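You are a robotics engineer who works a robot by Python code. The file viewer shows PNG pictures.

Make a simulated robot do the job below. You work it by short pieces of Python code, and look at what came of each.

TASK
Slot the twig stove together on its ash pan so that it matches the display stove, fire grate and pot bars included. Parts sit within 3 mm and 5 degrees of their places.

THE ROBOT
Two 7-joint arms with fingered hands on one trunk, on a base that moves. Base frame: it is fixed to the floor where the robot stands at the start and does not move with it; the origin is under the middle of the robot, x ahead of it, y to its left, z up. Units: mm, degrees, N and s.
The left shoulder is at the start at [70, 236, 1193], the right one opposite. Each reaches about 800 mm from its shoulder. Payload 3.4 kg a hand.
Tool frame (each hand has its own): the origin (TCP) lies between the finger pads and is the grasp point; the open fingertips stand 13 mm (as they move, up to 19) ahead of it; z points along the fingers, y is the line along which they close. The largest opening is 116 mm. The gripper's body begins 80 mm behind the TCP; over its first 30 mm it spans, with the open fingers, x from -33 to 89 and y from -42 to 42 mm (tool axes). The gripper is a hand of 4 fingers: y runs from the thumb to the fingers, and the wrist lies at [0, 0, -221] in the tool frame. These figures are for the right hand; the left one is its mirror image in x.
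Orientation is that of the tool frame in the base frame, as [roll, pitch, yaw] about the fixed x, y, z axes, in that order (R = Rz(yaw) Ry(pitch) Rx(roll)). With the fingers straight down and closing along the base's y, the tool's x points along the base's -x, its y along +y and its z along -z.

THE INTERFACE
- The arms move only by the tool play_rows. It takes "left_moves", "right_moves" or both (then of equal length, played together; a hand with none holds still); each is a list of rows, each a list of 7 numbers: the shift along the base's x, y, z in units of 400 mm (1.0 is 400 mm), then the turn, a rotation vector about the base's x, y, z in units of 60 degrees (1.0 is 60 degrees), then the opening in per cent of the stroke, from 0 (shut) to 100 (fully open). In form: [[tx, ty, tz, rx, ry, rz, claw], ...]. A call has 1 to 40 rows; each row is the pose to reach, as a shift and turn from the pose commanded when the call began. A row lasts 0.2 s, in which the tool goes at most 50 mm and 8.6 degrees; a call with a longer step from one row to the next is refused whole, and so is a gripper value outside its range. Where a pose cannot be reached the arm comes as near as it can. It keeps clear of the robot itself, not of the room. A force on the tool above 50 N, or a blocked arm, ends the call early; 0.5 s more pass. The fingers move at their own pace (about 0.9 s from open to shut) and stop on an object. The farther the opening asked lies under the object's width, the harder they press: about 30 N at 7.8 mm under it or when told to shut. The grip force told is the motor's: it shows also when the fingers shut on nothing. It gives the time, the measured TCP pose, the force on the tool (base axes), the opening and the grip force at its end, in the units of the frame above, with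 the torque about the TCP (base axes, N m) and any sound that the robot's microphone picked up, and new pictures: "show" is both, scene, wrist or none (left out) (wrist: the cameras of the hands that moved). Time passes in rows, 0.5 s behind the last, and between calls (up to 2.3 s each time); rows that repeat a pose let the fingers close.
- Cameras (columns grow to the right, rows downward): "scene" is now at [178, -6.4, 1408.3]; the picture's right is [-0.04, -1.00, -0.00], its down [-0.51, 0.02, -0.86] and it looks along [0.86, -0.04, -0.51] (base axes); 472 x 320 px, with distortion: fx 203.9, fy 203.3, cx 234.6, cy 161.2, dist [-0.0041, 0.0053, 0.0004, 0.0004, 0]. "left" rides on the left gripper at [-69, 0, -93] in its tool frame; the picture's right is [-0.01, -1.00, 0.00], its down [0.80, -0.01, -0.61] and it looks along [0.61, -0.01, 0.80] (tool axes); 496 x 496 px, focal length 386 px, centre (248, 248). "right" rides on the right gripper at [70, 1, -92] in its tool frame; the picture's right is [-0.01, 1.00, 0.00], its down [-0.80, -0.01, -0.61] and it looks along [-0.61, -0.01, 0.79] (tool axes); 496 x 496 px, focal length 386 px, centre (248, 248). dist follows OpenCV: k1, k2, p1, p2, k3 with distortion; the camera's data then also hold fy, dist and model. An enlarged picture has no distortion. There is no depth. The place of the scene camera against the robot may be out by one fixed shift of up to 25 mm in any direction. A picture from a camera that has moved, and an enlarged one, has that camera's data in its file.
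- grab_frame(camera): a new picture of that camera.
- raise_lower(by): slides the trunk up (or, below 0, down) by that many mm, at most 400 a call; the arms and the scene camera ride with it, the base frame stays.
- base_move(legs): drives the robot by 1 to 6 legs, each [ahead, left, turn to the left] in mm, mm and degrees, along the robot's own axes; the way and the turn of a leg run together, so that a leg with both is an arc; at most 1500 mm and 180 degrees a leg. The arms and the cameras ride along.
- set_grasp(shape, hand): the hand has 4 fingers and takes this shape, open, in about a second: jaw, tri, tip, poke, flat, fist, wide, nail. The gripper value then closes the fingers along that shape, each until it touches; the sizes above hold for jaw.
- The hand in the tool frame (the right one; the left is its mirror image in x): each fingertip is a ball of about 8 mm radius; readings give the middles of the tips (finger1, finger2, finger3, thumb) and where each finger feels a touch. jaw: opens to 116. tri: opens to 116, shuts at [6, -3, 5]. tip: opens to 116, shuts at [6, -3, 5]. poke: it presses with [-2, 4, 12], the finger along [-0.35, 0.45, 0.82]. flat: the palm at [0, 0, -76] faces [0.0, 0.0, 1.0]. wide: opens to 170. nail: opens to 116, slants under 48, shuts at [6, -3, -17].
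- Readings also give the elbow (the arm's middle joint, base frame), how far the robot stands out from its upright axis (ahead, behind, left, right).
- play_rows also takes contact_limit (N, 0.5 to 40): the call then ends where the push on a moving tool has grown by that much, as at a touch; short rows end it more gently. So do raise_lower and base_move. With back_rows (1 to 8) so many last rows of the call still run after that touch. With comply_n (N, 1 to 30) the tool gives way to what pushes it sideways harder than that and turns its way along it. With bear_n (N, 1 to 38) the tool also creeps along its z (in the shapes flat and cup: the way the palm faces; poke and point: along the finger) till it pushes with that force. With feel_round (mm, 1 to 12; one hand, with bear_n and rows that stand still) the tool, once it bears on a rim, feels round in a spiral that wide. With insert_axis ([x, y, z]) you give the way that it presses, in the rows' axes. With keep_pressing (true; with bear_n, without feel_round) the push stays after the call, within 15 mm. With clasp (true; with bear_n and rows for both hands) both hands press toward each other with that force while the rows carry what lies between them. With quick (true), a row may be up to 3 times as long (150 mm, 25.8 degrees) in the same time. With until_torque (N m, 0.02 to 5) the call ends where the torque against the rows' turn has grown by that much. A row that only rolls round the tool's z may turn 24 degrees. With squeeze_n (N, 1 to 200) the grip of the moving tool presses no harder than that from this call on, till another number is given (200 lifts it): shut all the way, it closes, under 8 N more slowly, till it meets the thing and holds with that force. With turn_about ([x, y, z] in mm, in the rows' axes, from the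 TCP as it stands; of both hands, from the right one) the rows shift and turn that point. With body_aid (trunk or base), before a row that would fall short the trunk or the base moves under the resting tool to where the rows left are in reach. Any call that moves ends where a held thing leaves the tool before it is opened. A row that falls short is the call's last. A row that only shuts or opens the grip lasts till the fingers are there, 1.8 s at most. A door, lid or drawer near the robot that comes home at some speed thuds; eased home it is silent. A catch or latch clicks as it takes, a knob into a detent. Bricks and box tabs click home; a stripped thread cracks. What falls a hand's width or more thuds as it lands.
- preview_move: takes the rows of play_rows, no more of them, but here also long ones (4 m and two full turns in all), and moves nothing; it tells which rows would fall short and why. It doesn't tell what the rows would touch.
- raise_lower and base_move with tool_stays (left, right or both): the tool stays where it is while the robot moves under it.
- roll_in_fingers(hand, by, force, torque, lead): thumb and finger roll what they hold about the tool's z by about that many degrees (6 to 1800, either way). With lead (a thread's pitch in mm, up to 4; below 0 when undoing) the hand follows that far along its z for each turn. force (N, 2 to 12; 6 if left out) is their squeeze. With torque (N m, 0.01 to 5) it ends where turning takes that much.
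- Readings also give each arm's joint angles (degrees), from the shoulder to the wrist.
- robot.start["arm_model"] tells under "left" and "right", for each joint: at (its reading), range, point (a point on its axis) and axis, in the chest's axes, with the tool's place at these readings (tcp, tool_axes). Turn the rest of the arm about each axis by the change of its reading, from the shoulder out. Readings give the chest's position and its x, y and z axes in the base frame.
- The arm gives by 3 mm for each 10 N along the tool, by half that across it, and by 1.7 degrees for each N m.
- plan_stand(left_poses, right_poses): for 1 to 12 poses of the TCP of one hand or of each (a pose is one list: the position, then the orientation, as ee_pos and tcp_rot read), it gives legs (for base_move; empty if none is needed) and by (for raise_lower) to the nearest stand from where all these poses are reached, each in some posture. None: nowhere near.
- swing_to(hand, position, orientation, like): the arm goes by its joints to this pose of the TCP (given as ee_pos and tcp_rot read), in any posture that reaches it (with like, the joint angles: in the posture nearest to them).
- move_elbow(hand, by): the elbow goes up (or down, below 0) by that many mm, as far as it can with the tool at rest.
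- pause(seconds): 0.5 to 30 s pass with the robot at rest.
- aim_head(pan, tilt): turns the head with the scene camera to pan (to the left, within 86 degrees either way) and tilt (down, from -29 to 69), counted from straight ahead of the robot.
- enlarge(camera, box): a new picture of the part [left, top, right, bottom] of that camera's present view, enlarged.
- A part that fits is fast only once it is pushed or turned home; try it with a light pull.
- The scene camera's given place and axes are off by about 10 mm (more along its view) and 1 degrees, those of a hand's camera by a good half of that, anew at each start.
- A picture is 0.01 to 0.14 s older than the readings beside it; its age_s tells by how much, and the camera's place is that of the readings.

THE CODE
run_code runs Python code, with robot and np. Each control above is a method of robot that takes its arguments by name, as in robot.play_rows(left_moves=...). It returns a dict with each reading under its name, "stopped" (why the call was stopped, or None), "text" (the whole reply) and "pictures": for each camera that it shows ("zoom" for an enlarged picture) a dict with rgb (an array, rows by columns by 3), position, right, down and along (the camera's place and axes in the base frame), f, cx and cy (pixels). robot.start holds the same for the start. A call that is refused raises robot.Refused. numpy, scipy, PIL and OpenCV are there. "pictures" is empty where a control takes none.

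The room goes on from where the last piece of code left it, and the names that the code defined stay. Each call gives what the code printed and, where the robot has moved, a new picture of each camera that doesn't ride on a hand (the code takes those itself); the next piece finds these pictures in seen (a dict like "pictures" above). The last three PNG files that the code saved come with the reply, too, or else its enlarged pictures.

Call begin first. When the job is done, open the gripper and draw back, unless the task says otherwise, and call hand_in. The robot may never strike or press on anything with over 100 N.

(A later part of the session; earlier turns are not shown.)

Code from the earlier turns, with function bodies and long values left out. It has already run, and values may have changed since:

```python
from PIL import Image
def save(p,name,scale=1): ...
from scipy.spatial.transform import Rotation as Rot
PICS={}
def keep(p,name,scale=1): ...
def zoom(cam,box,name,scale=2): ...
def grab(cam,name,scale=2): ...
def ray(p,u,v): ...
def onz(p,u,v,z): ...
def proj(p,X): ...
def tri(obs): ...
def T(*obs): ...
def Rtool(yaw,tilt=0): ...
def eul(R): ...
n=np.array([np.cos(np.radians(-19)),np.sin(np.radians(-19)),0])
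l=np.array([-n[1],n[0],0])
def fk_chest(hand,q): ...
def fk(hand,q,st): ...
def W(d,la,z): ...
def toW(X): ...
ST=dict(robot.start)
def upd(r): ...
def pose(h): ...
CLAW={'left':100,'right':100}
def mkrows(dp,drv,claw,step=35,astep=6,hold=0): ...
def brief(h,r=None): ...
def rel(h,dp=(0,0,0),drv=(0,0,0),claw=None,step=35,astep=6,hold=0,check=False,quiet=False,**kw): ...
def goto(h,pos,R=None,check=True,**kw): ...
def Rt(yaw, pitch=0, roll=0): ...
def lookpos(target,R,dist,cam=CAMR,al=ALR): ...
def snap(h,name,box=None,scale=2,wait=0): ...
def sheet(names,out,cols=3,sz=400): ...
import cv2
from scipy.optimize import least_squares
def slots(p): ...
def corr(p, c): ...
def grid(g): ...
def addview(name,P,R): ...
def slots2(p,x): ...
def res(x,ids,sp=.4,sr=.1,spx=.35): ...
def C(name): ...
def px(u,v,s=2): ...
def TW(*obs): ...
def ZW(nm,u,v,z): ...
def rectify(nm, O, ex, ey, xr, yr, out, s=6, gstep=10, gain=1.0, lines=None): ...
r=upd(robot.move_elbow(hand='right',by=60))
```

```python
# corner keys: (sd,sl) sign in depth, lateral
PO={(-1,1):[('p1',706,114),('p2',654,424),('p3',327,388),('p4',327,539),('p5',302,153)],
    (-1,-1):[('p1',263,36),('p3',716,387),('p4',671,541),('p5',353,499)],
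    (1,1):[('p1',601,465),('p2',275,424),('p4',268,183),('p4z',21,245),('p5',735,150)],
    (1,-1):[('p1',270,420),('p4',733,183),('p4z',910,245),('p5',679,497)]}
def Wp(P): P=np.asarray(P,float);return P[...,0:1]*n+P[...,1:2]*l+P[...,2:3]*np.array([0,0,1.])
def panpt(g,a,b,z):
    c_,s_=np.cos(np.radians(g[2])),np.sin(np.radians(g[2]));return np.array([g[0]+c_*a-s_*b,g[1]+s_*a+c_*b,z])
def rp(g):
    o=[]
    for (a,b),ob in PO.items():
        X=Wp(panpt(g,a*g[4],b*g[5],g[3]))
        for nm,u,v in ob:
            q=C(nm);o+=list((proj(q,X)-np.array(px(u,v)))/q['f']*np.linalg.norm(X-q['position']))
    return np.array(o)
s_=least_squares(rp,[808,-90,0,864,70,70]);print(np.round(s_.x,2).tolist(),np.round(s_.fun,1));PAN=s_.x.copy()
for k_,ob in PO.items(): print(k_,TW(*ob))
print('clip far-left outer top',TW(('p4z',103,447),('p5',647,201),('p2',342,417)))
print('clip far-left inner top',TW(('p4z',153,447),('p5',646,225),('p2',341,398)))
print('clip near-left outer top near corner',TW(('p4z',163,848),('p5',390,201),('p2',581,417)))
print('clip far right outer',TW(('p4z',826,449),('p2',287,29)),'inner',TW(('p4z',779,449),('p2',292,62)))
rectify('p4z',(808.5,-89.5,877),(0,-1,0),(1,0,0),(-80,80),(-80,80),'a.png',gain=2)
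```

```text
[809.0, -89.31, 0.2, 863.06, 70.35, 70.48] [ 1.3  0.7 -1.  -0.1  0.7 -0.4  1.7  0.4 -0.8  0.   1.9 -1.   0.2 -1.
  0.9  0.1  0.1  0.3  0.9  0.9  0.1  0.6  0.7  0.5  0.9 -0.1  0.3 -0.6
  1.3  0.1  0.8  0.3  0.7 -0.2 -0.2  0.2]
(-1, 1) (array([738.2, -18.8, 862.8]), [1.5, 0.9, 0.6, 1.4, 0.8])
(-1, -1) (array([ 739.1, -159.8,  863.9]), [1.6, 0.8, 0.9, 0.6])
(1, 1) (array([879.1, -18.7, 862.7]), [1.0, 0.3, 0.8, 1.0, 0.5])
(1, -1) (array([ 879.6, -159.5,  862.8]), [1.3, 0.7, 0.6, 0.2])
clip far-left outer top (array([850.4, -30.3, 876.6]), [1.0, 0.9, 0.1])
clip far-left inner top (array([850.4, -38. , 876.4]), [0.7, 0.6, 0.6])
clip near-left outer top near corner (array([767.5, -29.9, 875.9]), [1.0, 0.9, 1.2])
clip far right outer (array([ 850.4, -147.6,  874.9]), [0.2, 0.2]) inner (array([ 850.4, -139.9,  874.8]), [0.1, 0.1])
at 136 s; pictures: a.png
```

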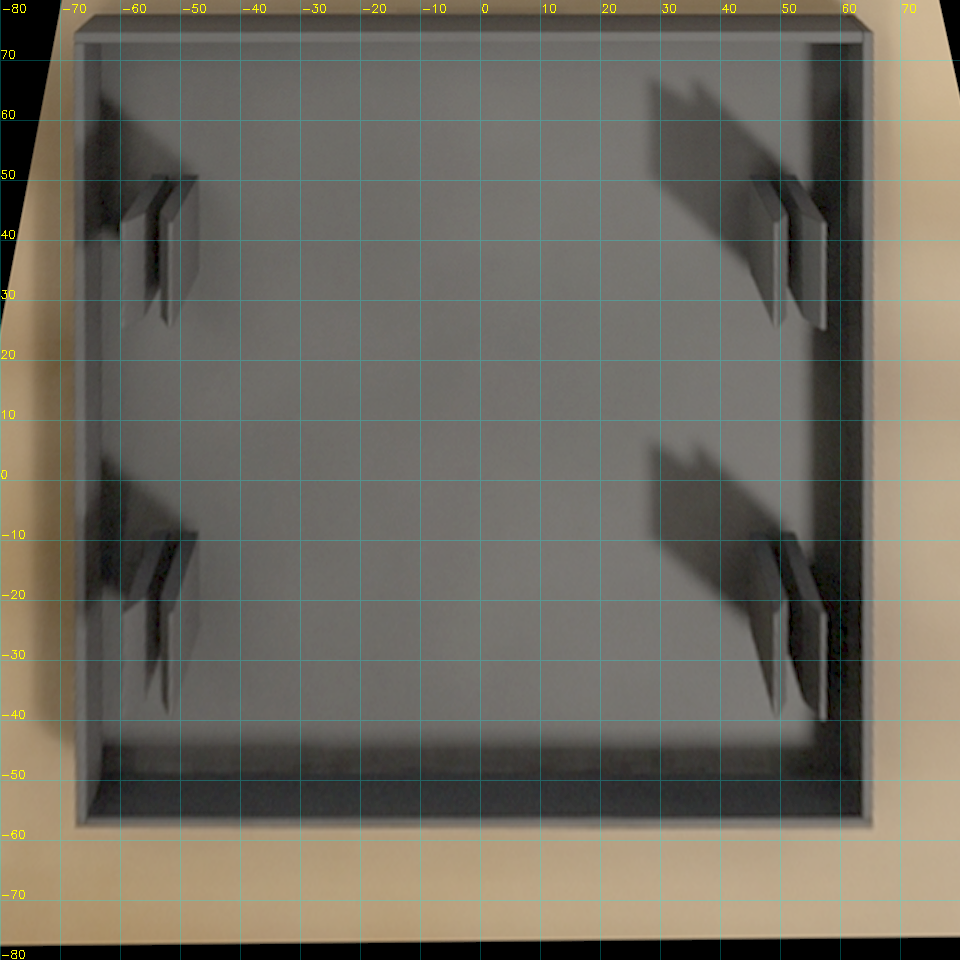

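```python
def err(h,P,R):
    p0,R0=pose(h);return np.array(P)-p0,(R*R0.inv()).as_rotvec()
def settle(h,Pw,R,tol=.45,atol=.2,it=4,**kw):
    P=Wp(Pw)
    for i in range(it):
        dp,dr=err(h,P,R)
        if np.linalg.norm(dp)<tol and np.degrees(np.linalg.norm(dr))<atol: break
        r=rel(h,dp,dr,hold=3,quiet=True,check=np.linalg.norm(dp)>30,**kw)
        if r is None or r['stopped']: return False
        dp,dr=err(h,P,R);print('  e',toW(dp),np.round(np.degrees(toW(dr)),2).tolist())
    brief(h);return True
goto('right',W(800,-20,1060),Rt(180,0),claw=30)
goto('right',W(790,60,1060),Rt(90,0))
settle('right',(779.5,115.5,1020),Rt(89.35))
snap('right','g1');print(ST['right_fingertips'],ST['right_elbow'])
```

```text
right W [ 800.9  -17.8 1059.6] rot [-179.8, 0.2, -19.2] F [ 0.1 -0.2  0.7] T [-0.01, 0.01, 0.01] open 34.4 grip 0.0 q [-45.1, 66.9, 62.0, 104.5, -102.4, 107.6, -61.7] stop: None
right W [ 790.3   60.2 1060.6] rot [179.7, -0.2, -109.1] F [-0.3  0.2 -0.4] T [0.0, 0.0, 0.0] open 34.4 grip 0.0 q [-39.6, 73.3, 52.0, 112.3, -97.9, 105.2, 43.7] stop: None
  e [ 1.5  1.7 -0.7] [-0.2, -0.2, -0.15]
  e [-2.2 -0.1  0.2] [0.0, 0.2, -0.15]
  e [ 2.   1.4 -0.3] [0.1, 0.2, -0.15]
  e [-0.6 -0.2  0. ] [-0.11, -0.4, 0.25]
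right W [ 780.1  115.7 1020. ] rot [179.6, 0.1, -109.9] F [-0.3  0.2  0.7] T [0.01, -0.01, 0.01] open 34.5 grip 0.1 q [-40.7, 80.6, 40.9, 115.7, -96.2, 92.9, 54.9] stop: None
[[18.9, 24.8, 4.8], [-18.6, 24.6, 4.8], [-18.6, -25.0, 5.4], [19.0, -25.5, 4.7]] [511.3, -295.6, 1229.9]
at 147 s; pictures: scene, g1.png
```

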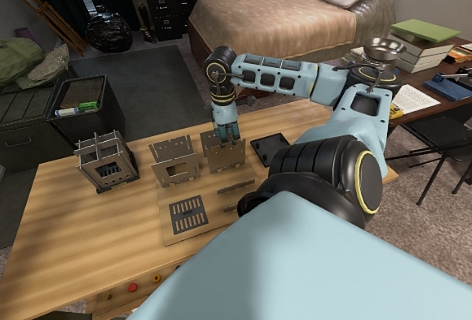

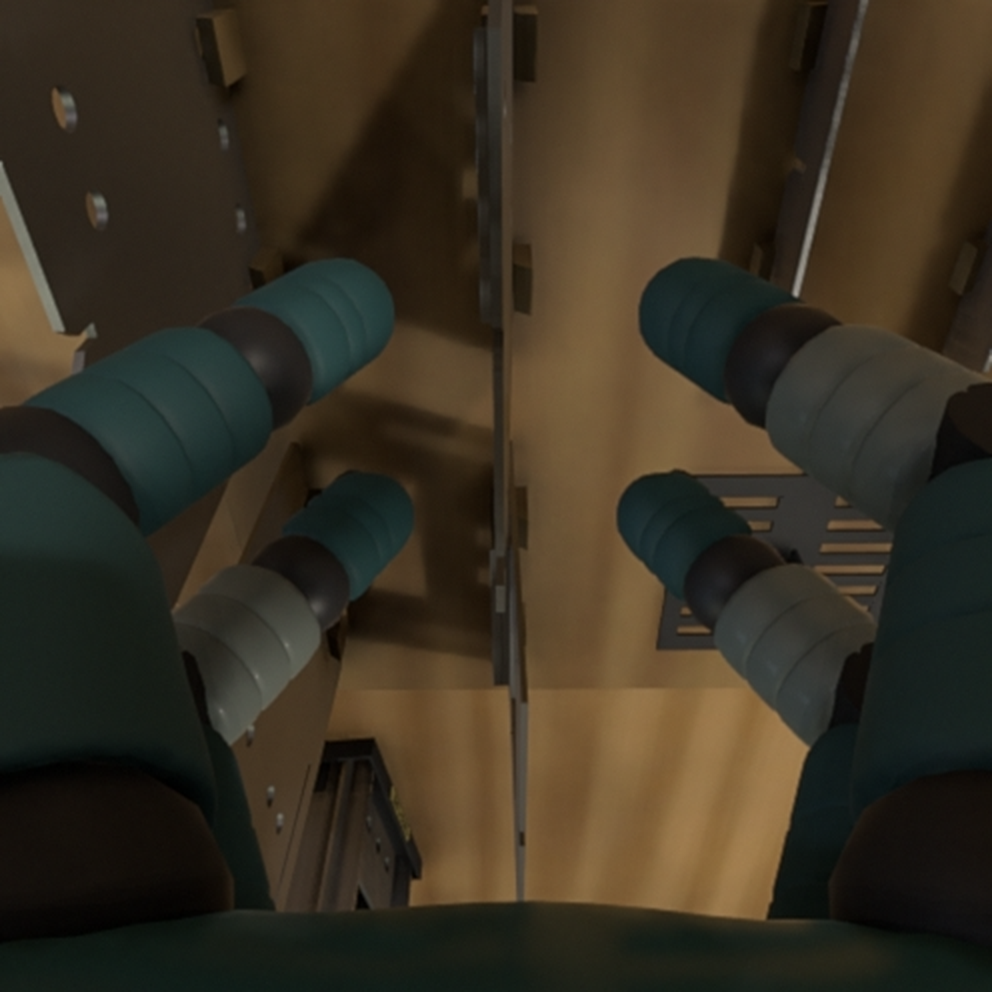

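```python
def st(h='right'):
    p,R=pose(h);return toW(p),np.round(np.degrees(toW((R*Rt(89.35).inv()).as_rotvec())),2).tolist(),toW(np.array(ST['chest position']))
ref=cv2.cvtColor(PICS['g1']['rgb'].astype(np.uint8),cv2.COLOR_RGB2GRAY)[225:260,345:385]
def shift():
    im=cv2.cvtColor(robot.grab_frame(camera='right')['pictures']['right']['rgb'].astype(np.uint8),cv2.COLOR_RGB2GRAY)
    a=cv2.cvtColor(PICS['g1']['rgb'].astype(np.uint8),cv2.COLOR_RGB2GRAY)
    s,_=cv2.phaseCorrelate(np.float32(a[0:110,60:330]),np.float32(im[0:110,60:330]),cv2.createHanningWindow((270,110),cv2.CV_32F));return np.round(s,2).tolist()
print(st())
for i in range(2):
    upd(robot.pause(seconds=1));print('pause',st(),shift())
for i in range(3):
    rel('right',hold=2,quiet=True);print('zero',st(),shift())
for d in [.5,.5,.5,.5,-.5,-.5,-.5,-.5]:
    rel('right',W(d,0,0),hold=2,quiet=True);print(d,st(),shift())
```

```text
(array([ 780.1,  115.7, 1020. ]), [0.11, 0.4, -0.25], array([ 234.6,  268.3, 1262.2]))
pause (array([ 780.2,  115.7, 1020. ]), [0.1, 0.3, -0.45], array([ 234.7,  268.3, 1262.2])) [0.08, -0.15]
pause (array([ 780.2,  115.7, 1020. ]), [0.1, 0.3, -0.45], array([ 234.7,  268.3, 1262.2])) [0.12, -0.24]
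zero (array([ 780.2,  115.7, 1020. ]), [0.1, 0.3, -0.45], array([ 234.7,  268.3, 1262.2])) [0.06, -0.22]
zero (array([ 780.2,  115.7, 1020. ]), [0.1, 0.3, -0.45], array([ 234.7,  268.3, 1262.2])) [0.1, -0.23]
zero (array([ 780.2,  115.7, 1020. ]), [0.1, 0.3, -0.45], array([ 234.7,  268.3, 1262.2])) [0.05, -0.22]
0.5 (array([ 780.8,  116.5, 1018.4]), [0.21, 0.5, -0.35], array([ 234.8,  268.4, 1262.2])) [2.03, -0.08]
0.5 (array([ 782. ,  117.3, 1018.6]), [0.21, 0.5, -0.35], array([ 234.7,  268.3, 1262.2])) [2.93, -1.92]
0.5 (array([ 782.8,  117.8, 1018.8]), [0.21, 0.5, -0.35], array([ 234.8,  268.4, 1262.2])) [4.99, -2.38]
0.5 (array([ 782.3,  117.2, 1017.9]), [0.11, 0.4, -0.35], array([ 234.7,  268.3, 1262.2])) [3.4, -1.91]
-0.5 (array([ 782.3,  117.1, 1017.8]), [0.11, 0.4, -0.35], array([ 234.7,  268.3, 1262.2])) [3.25, -1.87]
-0.5 (array([ 782.3,  116.7, 1018.1]), [0.1, 0.3, -0.35], array([ 234.7,  268.3, 1262.2])) [3.86, -1.2]
-0.5 (array([ 781.1,  116.1, 1018.3]), [0.1, 0.3, -0.35], array([ 234.7,  268.3, 1262.2])) [2.81, -1.03]
-0.5 (array([ 780.8,  117.4, 1018.6]), [0.11, 0.4, -0.25], array([ 234.7,  268.3, 1262.2])) [1.13, -2.01]
at 157 s; pictures: scene
```

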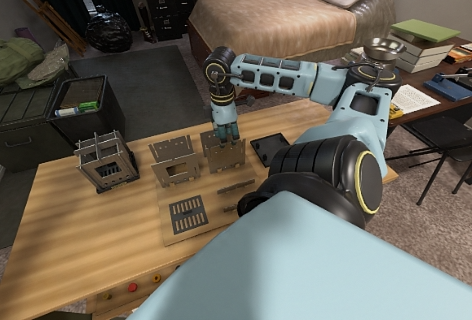

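```python
CMD={}
def resetcmd(h): p,R=pose(h);CMD[h]=[p,R,1.]
resetcmd('right');resetcmd('left')
def mv(h,Pw=None,R=None,dW=None,contact=False,hold=2,check=None,quiet=False,**kw):
    c=CMD[h]
    dp=Wp(dW) if dW is not None else (np.zeros(3) if Pw is None else Wp(Pw)-c[0])
    dr=np.zeros(3) if R is None else (R*c[1].inv()).as_rotvec()
    big=np.linalg.norm(dp)>30 or np.linalg.norm(dr)>.15
    r=rel(h,dp,dr,hold=hold,quiet=True,check=big if check is None else check,**kw)
    if r is None: return None
    if r['stopped']: resetcmd(h);return r
    c[0]=c[0]+dp;c[1]=Rot.from_rotvec(dr)*c[1]
    if big: c[2]=min(c[2],1.)
    if not contact and (np.linalg.norm(dp)>0 or np.linalg.norm(dr)>0):
        p,Rm=pose(h);c[2]=min(c[2]+1,5);a=1/c[2]
        c[0]=c[0]+a*(p-c[0]);c[1]=Rot.from_rotvec(a*(Rm*c[1].inv()).as_rotvec())*c[1]
    if not quiet: brief(h)
    return r
mv('right',(779.5,115.5,1040),Rt(89.35));mv('right',(779.5,115.5,1030),Rt(89.35));mv('right',(779.5,100,1030),Rt(89.35))
snap('right','g2',[148,0,368,400],scale=2)
rectify('g2',(779.5,115.5,989.5),(0,-1,0),(1,0,0),(-80,80),(-20,20),'a.png',gain=1.5)
rectify('k2',(779.5,115.5,989.5),(0,-1,0),(1,0,0),(-80,80),(-20,20),'b.png',gain=1.5)
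```

```text
right W [ 779.1  116.3 1039. ] rot [-179.7, 0.0, -109.5] F [-0.5  0.5  1.4] T [0.05, -0.02, -0.01] open 34.5 grip 0.1 q [-38.8, 80.4, 42.9, 116.4, -95.3, 96.4, 54.8] stop: None
right W [ 779.2  115.  1029.9] rot [180.0, -0.1, -109.6] F [ 0.3 -0.1  0.5] T [-0.01, 0.05, 0.01] open 34.5 grip 0.0 q [-39.3, 80.3, 41.8, 116.2, -96.0, 95.1, 54.6] stop: None
right W [ 779.8   98.6 1029. ] rot [-179.9, 0.0, -109.5] F [ 0.4 -0.2  1.1] T [0.01, 0.03, -0.01] open 34.5 grip 0.0 q [-42.7, 77.2, 46.1, 116.1, -97.4, 96.3, 51.6] stop: None
at 159 s; pictures: scene, g2.png, a.png, b.png
```

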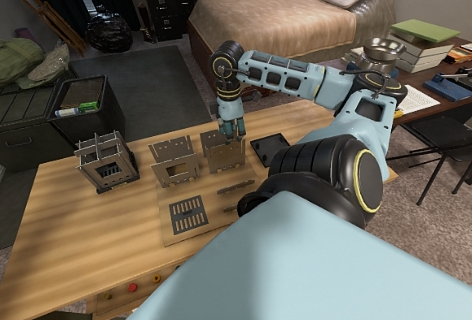

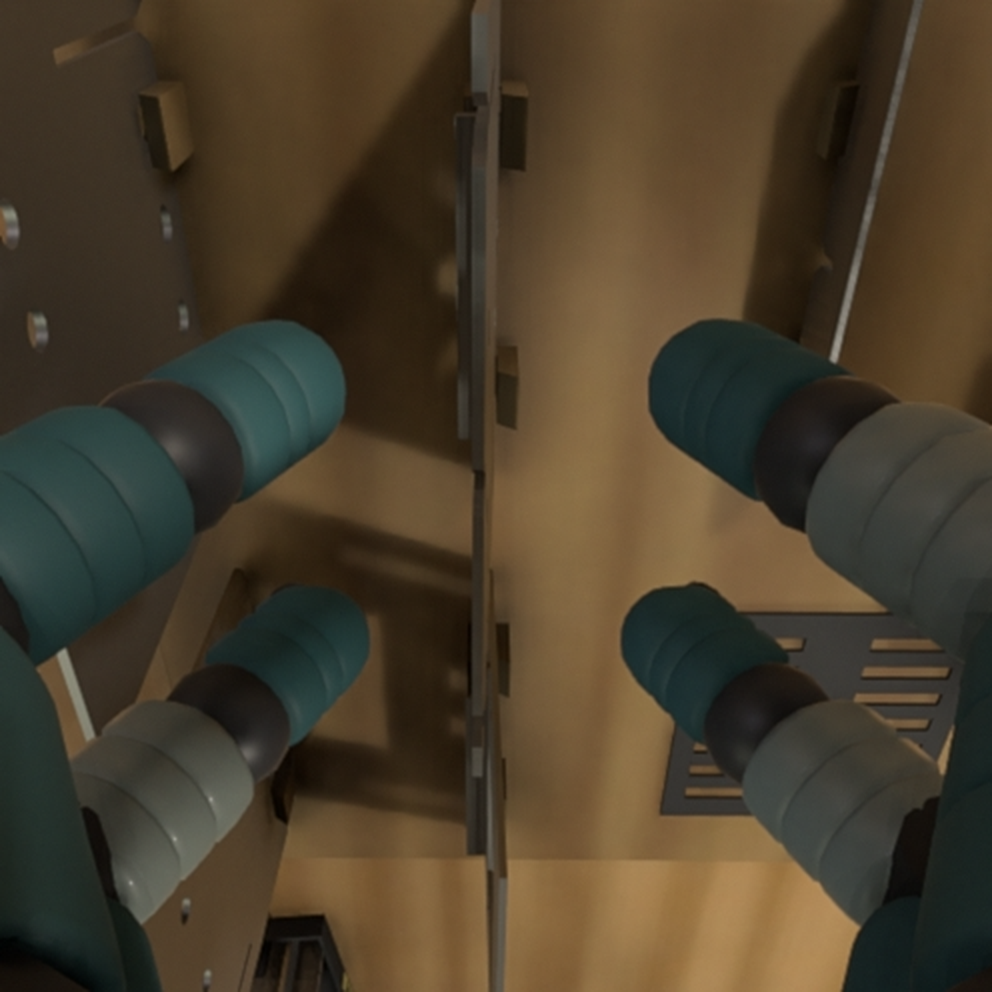

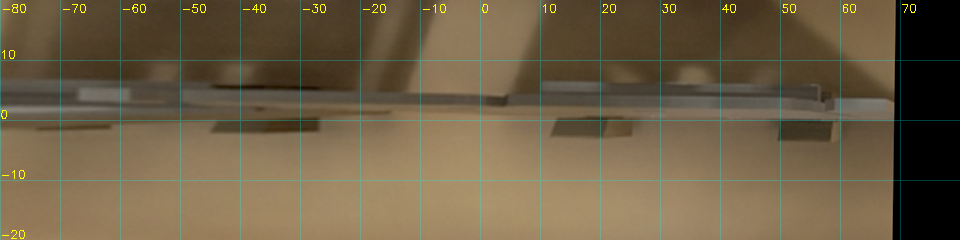

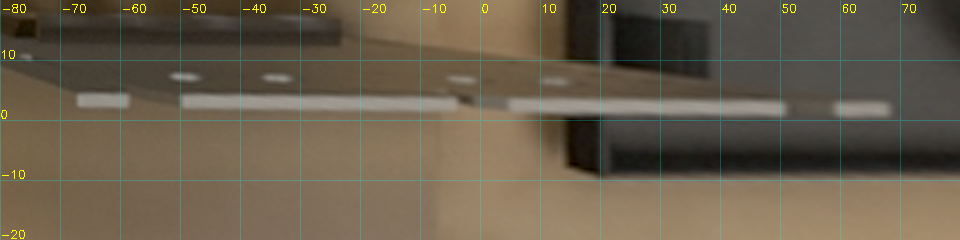

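```python
mv('right',(780.3,115.3,1010),Rt(89.35))
mv('right',(780.3,115.3,990),Rt(89.35),contact_limit=6)
mv('right',(780.3,115.3,980),Rt(89.35),contact_limit=6)
snap('right','g3')
```

```text
right W [ 781.1  114.2 1011.2] rot [-179.9, -0.1, -109.5] F [-0.2  0.  -1.3] T [0.01, -0.02, 0.02] open 34.5 grip 0.2 q [-43.5, 80.8, 41.7, 115.7, -97.1, 90.9, 54.4] stop: None
right W [780.6 115.5 987.6] rot [180.0, -0.1, -109.5] F [-0.2  0.9  0.1] T [-0.01, -0.06, 0.01] open 34.5 grip 0.1 q [-44.6, 81.2, 38.7, 115.1, -98.5, 87.0, 54.5] stop: None
right W [779.8 116.1 981. ] rot [180.0, -0.1, -109.5] F [-0.3  0.1  0.3] T [-0.04, -0.01, 0.02] open 34.5 grip 0.0 q [-45.1, 81.7, 37.4, 114.9, -98.8, 85.3, 54.8] stop: None
at 162 s; pictures: scene, g3.png
```

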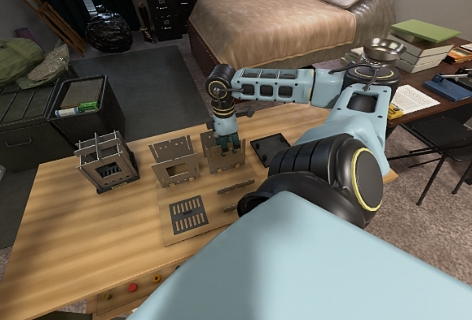

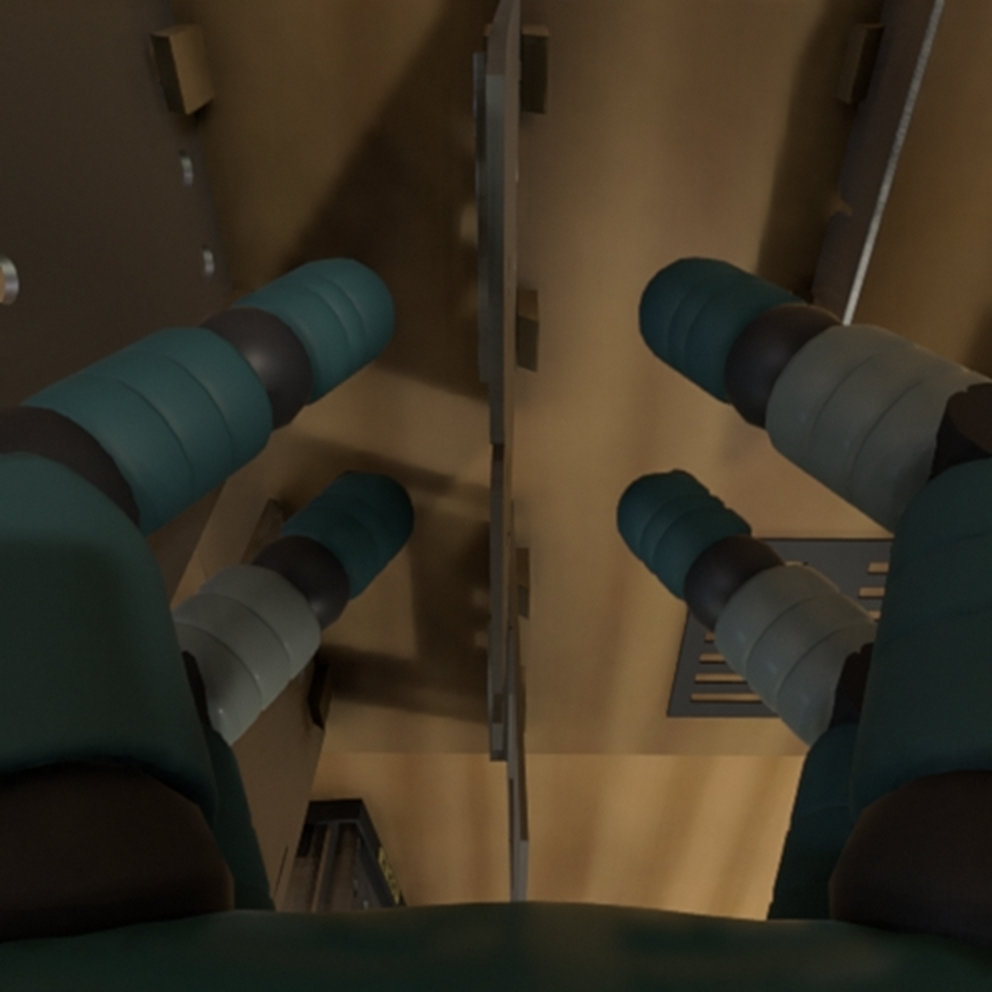

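```python
def grip(h,val,steps=None,**kw):
    rows=[[0,0,0,0,0,0,float(v)] for v in (steps or [])]+[[0,0,0,0,0,0,float(val)]]*3
    CLAW[h]=val
    r=upd(robot.play_rows(**{h+'_moves':rows},**kw));brief(h)
    for line in r['text'].split('\n'):
        if any(w in line for w in ('touch','sound','fingertips','heard')) and 'left_fingertips' not in line: print('  ',line)
    if r['stopped']: resetcmd(h)
    return r
r=grip('right',0,[20,12,6,3])
snap('right','g4')
mv('right',dW=(0,0,8),step=4,contact=True)
mv('right',dW=(0,0,22),step=6)
snap('right','g5')
```

```text
right W [780.  115.7 980.5] rot [-179.9, 0.0, -109.6] F [-0.3 -0.2  0.1] T [0.03, -0.02, -0.06] open 11.3 grip 29.8 q [-45.1, 81.5, 37.5, 114.9, -98.9, 85.3, 54.8] stop: None
   right_fingertips: [[18.8, 4.2, 1.0], [-19.1, 4.7, 1.3], [-19.0, -5.7, 0.9], [18.7, -7.0, 1.3]]
   right_touch: [[19.9, -0.3, 0.7], [-19.0, 0.4, 1.4], [-19.2, -2.0, 0.7], [18.6, -2.0, 1.7]]
right W [781.4 115.1 988.8] rot [180.0, -0.1, -109.6] F [ 0.  -0.3 -2.8] T [-0.0, -0.02, -0.06] open 11.3 grip 29.5 q [-44.4, 81.4, 38.2, 115.0, -98.4, 86.7, 54.6] stop: None
right W [ 779.1  116.  1011.8] rot [-179.9, -0.1, -109.5] F [ 0.7  0.4 -2.5] T [0.0, -0.01, -0.03] open 11.3 grip 30.4 q [-42.4, 80.8, 40.7, 115.9, -97.2, 91.0, 54.7] stop: None
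at 167 s; pictures: scene, g4.png, g5.png
```

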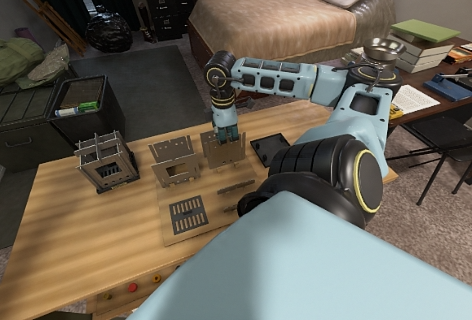

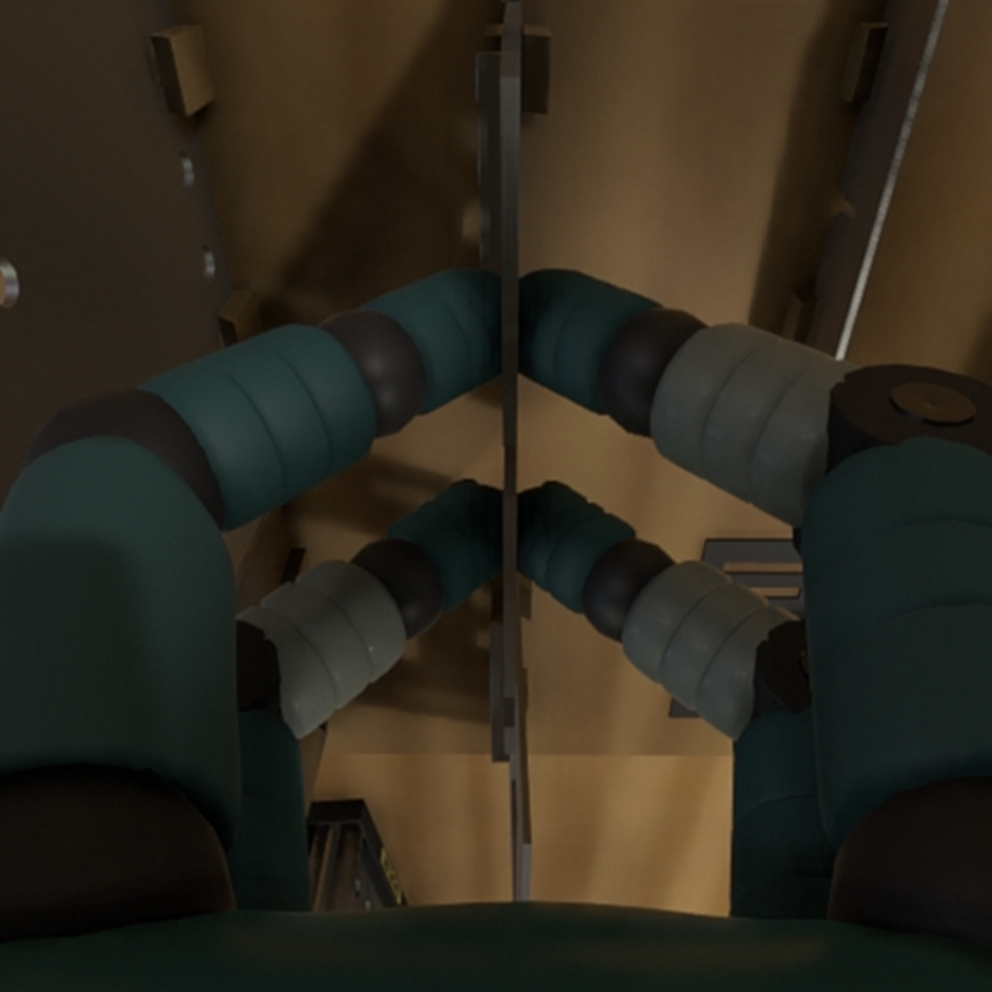

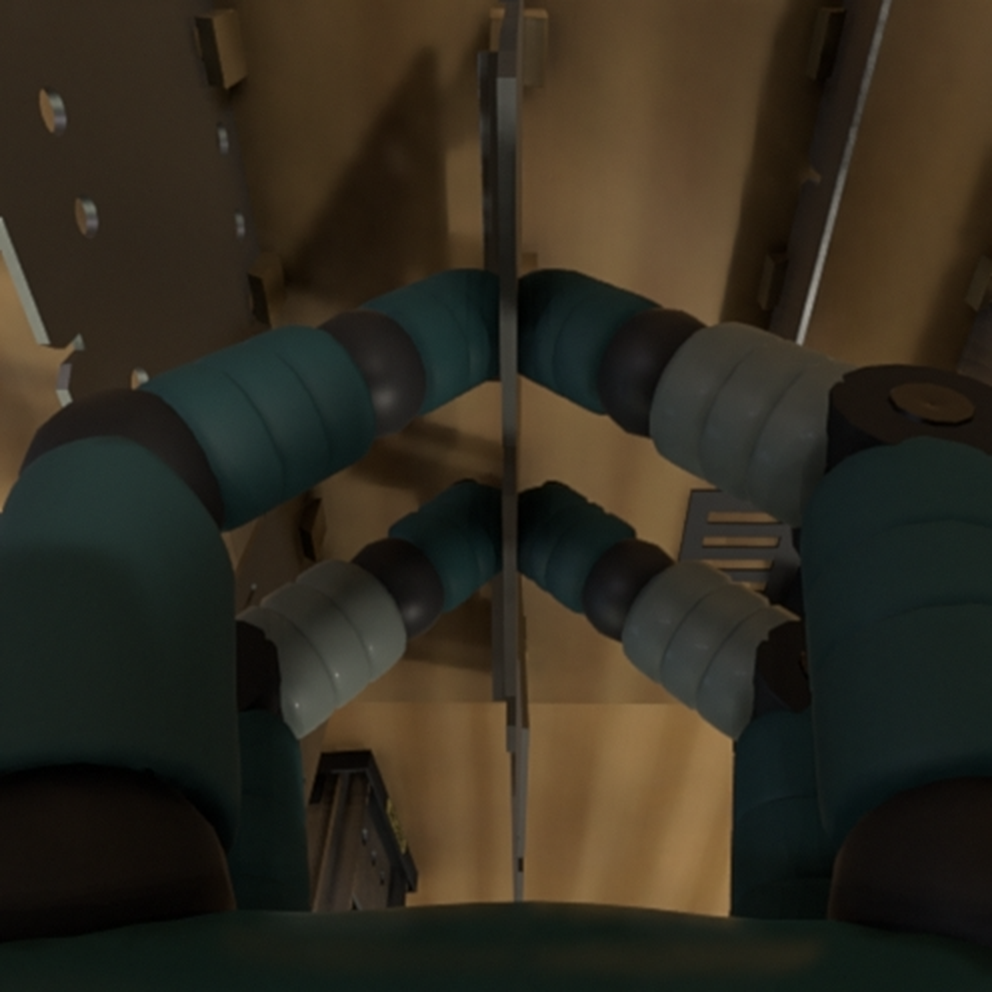

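```python
mv('right',(780.3,115.3,1035),Rt(89.35),step=12)
mv('right',(790,-100,1035),Rt(89.35),step=22)
mv('right',(809,-143,1035),Rt(180.2),step=15,astep=4)
mv('right',(809,-143,1015),Rt(180.2),step=8)
snap('right','i1')
zoom('scene',[235,95,325,185],'i2')
```

```text
right W [ 779.9  113.6 1035.1] rot [180.0, -0.1, -110.1] F [ 0.7 -0.2 -2.5] T [-0.02, -0.02, 0.02] open 11.3 grip 30.2 q [-40.3, 80.3, 43.2, 116.2, -95.6, 95.4, 55.0] stop: None
right W [ 792.3  -98.8 1032.9] rot [180.0, 0.0, -110.1] F [ 0.3  0.7 -2.1] T [-0.03, 0.02, -0.03] open 11.3 grip 29.9 q [-45.9, 58.5, 66.3, 97.9, -110.0, 107.5, 13.6] stop: None
right W [ 808.1 -145.3 1035.6] rot [-179.8, 0.0, -18.7] F [ 0.1 -0.2 -2.2] T [-0.0, -0.02, -0.02] open 11.0 grip 30.0 q [-51.0, 62.7, 70.2, 86.4, -108.1, 104.1, -85.9] stop: None
right W [ 808.3 -142.7 1014.5] rot [-179.8, 0.0, -18.7] F [ 0.3  0.2 -2.6] T [-0.05, 0.02, -0.04] open 11.0 grip 30.3 q [-50.9, 62.1, 67.0, 86.0, -108.2, 100.8, -85.8] stop: None
at 177 s; pictures: scene, i1.png, i2.png
```

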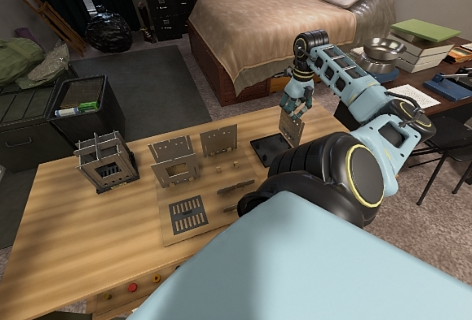

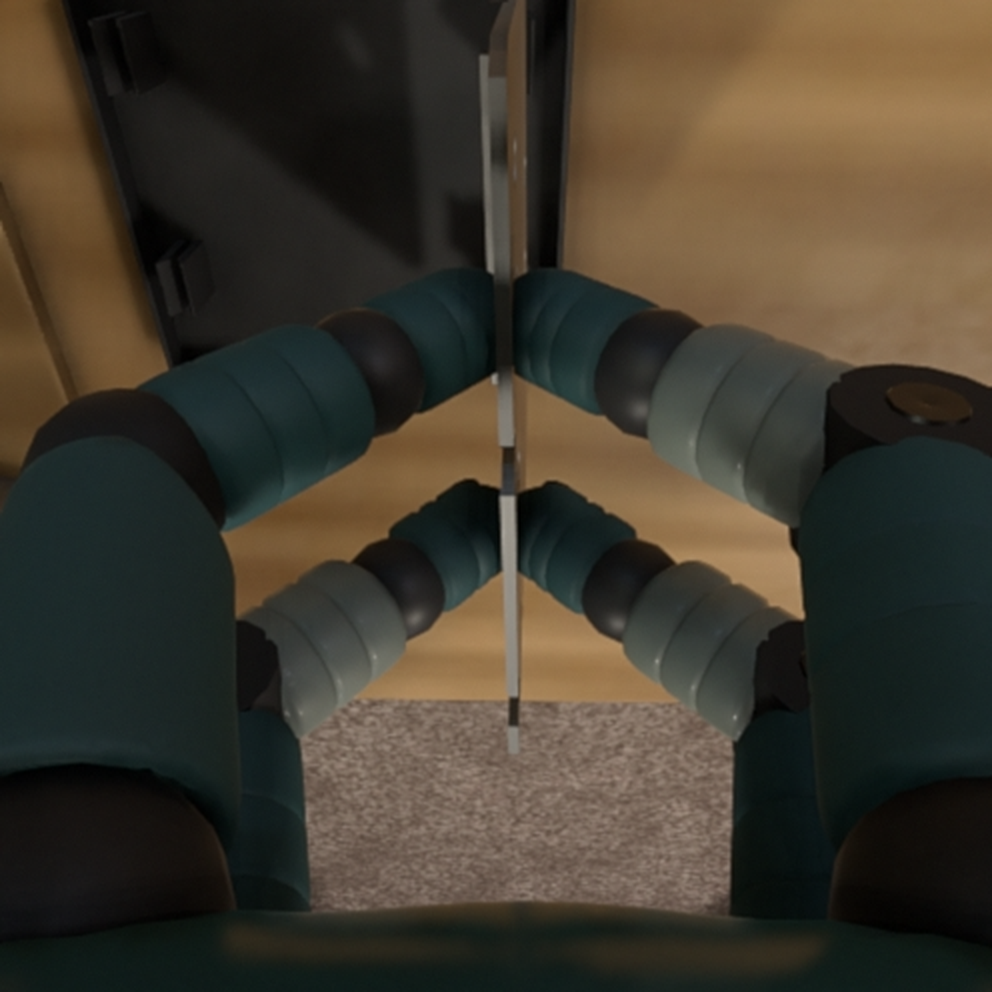

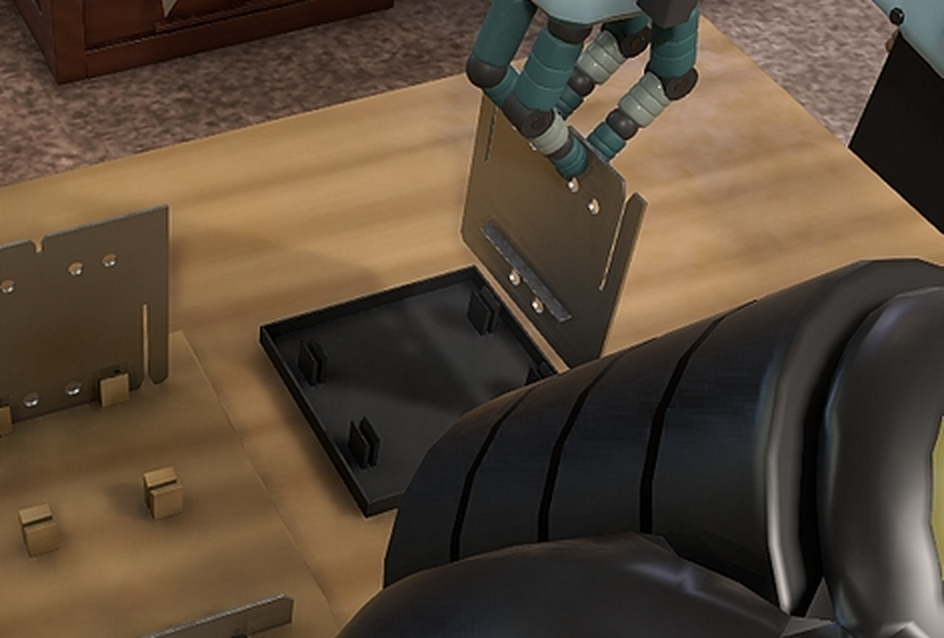

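```python
def bright(nm,g=1.8,s=2):
    im=PICS[nm]['rgb'].astype(float);im=255*(im/255)**(1/g)
    Image.fromarray(im.astype(np.uint8)).resize((int(im.shape[1]*s),int(im.shape[0]*s)),Image.LANCZOS).save(nm+'.png')
snap('right','i3',[180,0,330,150]);bright('i3')
snap('right','i4',[156,180,356,380]);bright('i4')
def camtool(nm):
    q=C(nm);p=PICS[nm];Ri=p['tR'].inv()
    t=dict(q);t['position']=Ri.apply(q['position']-p['tp'])
    for k in('right','down','along'): t[k]=Ri.apply(q[k])
    return t
t=camtool('i1');print(np.round(t['position'],2).tolist(),np.round(t['right'],4).tolist(),np.round(t['along'],4).tolist())
def ZT(nm,u,v,z): return np.round(onz(camtool(nm),*px(u,v),z),2)
for nm,pts in (('i1',[(499,76),(506,445),(508,495),(513,697),(514,752)]),('g4',[(510,77),(510,444),(509,697)])):
    print(nm,[ZT(nm,u,v,-9).tolist() for u,v in pts])
```

```text
[64.24, -1.96, -99.43] [-0.0049, 1.0, 0.0078] [-0.6035, -0.0092, 0.7973]
i1 [[50.66, -2.47, -9.0], [4.83, -1.62, -9.0], [-3.93, -1.31, -9.0], [-50.19, -0.2, -9.0], [-67.02, 0.13, -9.0]]
g4 [[49.13, -0.73, -9.0], [3.75, -0.55, -9.0], [-51.13, -0.51, -9.0]]
at 177 s; pictures: i3.png, i4.png
```

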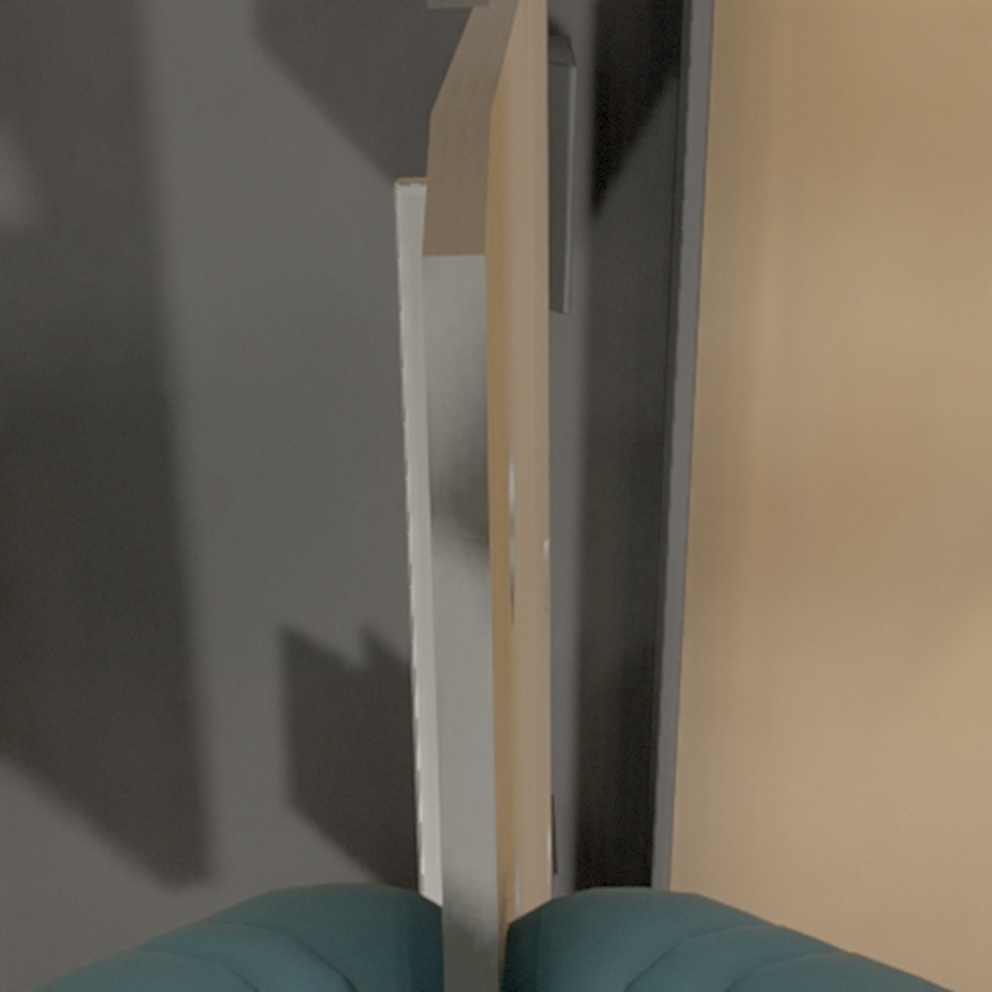

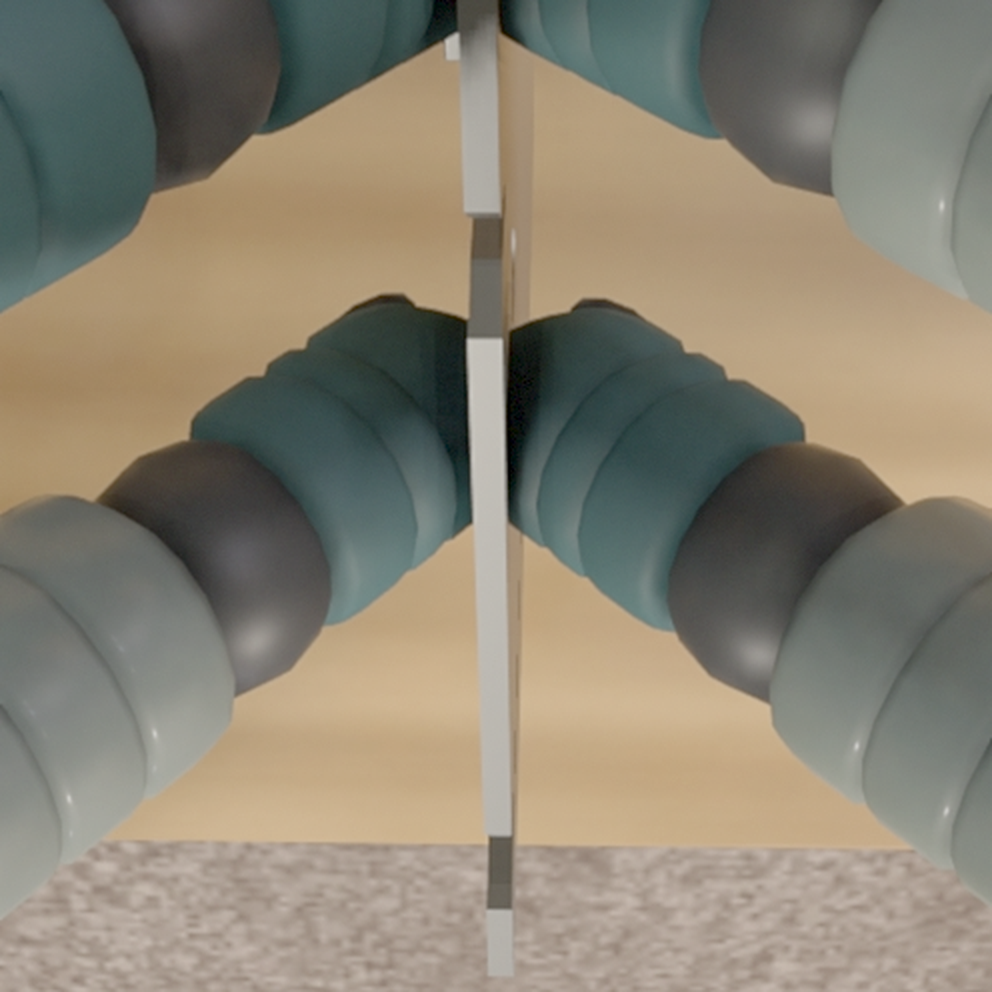

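```python
for nm,u,v in (('i3',547,20),('i3',549,450),('i3',551,860),('i4',533,80),('i4',531,300)):
    print('bottom +y face',ZT(nm,u,v,121))
for nm,u,v in (('i3',455,256),('i3',470,900),('i4',485,338),('i4',499,836),('i4',501,975)):
    print('top',ZT(nm,u,v,-9))
print('thick',ZT('i3',423,256,-9),ZT('i3',486,256,-9))
for u,v in ((576,66),(570,312)): print('clip outer top',ZW('i3',u,v,876),ZT('i3',u,v,PICS['i3']['tp'][2]-876))
for u,v in ((714,5),(671,885)): print('rim outer',ZW('i3',u,v,863),ZT('i3',u,v,PICS['i3']['tp'][2]-863))
print(ZW('i1',93,20,876),ZW('i1',115,95,876),ZW('i1',157,262,876),ZW('i1',170,316,876))
```

```text
bottom +y face [ 46.1   3.3 121. ]
bottom +y face [ 16.9   4.  121. ]
bottom +y face [-16.5   4.8 121. ]
bottom +y face [-60.2   5.7 121. ]
bottom +y face [-95.9   6.1 121. ]
top [50.5 -2.6 -9. ]
top [29.6 -2.1 -9. ]
top [-4.2 -1.3 -9. ]
top [-50.3  -0.1  -9. ]
top [-67.5   0.2  -9. ]
thick [50.5 -3.6 -9. ] [50.5 -1.6 -9. ]
clip outer top [ 849.8 -148.1  876. ] [ 41.5   6.1 138.5]
clip outer top [ 832.2 -148.1  876. ] [ 23.9   6.  138.5]
rim outer [ 852.9 -159.8  863. ] [ 44.5  17.9 151.5]
rim outer [ 778.2 -160.2  863. ] [-30.3  17.9 151.5]
[849.7 -31.2 876. ] [831.9 -31.7 876. ] [784.4 -30.8 876. ] [766.2 -30.3 876. ]
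at 177 s; pictures: none, as the robot has not moved
```

```python
def partframe(ex,ez):
    ez=np.array(ez,float);ez/=np.linalg.norm(ez);ex=np.array(ex,float);ex-=ez*(ex@ez);ex/=np.linalg.norm(ex)
    return Rot.from_matrix(np.stack([ex,np.cross(ez,ex),ez],1))
def target(Bw,yaw,B,Rp):
    R=Rt(yaw)*Rp.inv();return toW(Wp(Bw)-R.apply(B)),R
HB=np.array([0.4,3.4,121.]);HR=partframe((1,-.023,0),(0,.037,1))
P,R=target((808.7,-144.1,890),180.2,HB,HR);print(P)
mv('right',P,R,step=4,astep=1)
CAML=np.array([-69,0,-93.]);ALL=np.array([.61,-.01,.8]);ALL/=np.linalg.norm(ALL)
def leftlook(camW,tgtW):
    d=np.array(tgtW,float)-camW;az=np.degrees(np.arctan2(d[1],d[0]));el=np.degrees(np.arctan2(np.hypot(d[0],d[1]),-d[2]))
    R=Rt(az+180,el-37.3);return toW(Wp(camW)-R.apply(CAML)),R
LP,LR=leftlook((620,320,1100),(809,-110,900));print(LP,toW(LR.apply(ALL)))
resetcmd('left');LHOME=(toW(pose('left')[0]),pose('left')[1]);print(LHOME[0])
mv('left',LP+[-40,100,80],LR)
```

```text
[ 808.3 -145.2 1011. ]
right W [ 806.9 -145.4 1010.9] rot [-177.9, 0.2, -19.8] F [-0.4 -0.  -3.3] T [0.0, -0.03, 0.03] open 11.0 grip 30.2 q [-50.3, 61.6, 66.9, 84.4, -107.1, 100.6, -86.2] stop: None
[ 662.6  223.  1053.3] [ 0.4 -0.8 -0.4]
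[ 476.   702.9 1268.5]
left W [ 624.5  323.5 1134.7] rot [179.8, -29.5, -85.0] F [ 0.8  0.1 -0.2] T [0.04, 0.03, 0.02] open 115.9 grip 0.0 q [108.4, 6.1, -96.2, 95.3, -64.1, 55.6, 73.8] stop: None
at 183 s; pictures: scene
```

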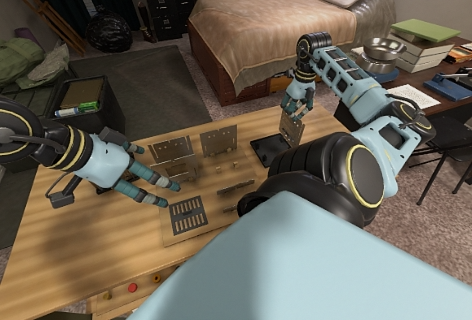

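```python
mv('left',LP,LR)
snap('left','v1',wait=.5)
snap('left','v2',[178,170,318,310]);bright('v2',1.4)
snap('right','i3',[180,0,330,150]);bright('i3')
```

```text
left W [ 661.6  224.2 1054.9] rot [179.8, -29.5, -85.0] F [-0.4  0.3  0.3] T [0.0, 0.0, -0.02] open 115.9 grip 0.1 q [100.5, -16.9, -102.4, 75.7, -69.1, 48.7, 76.1] stop: None
at 185 s; pictures: scene, v1.png, v2.png, i3.png
```

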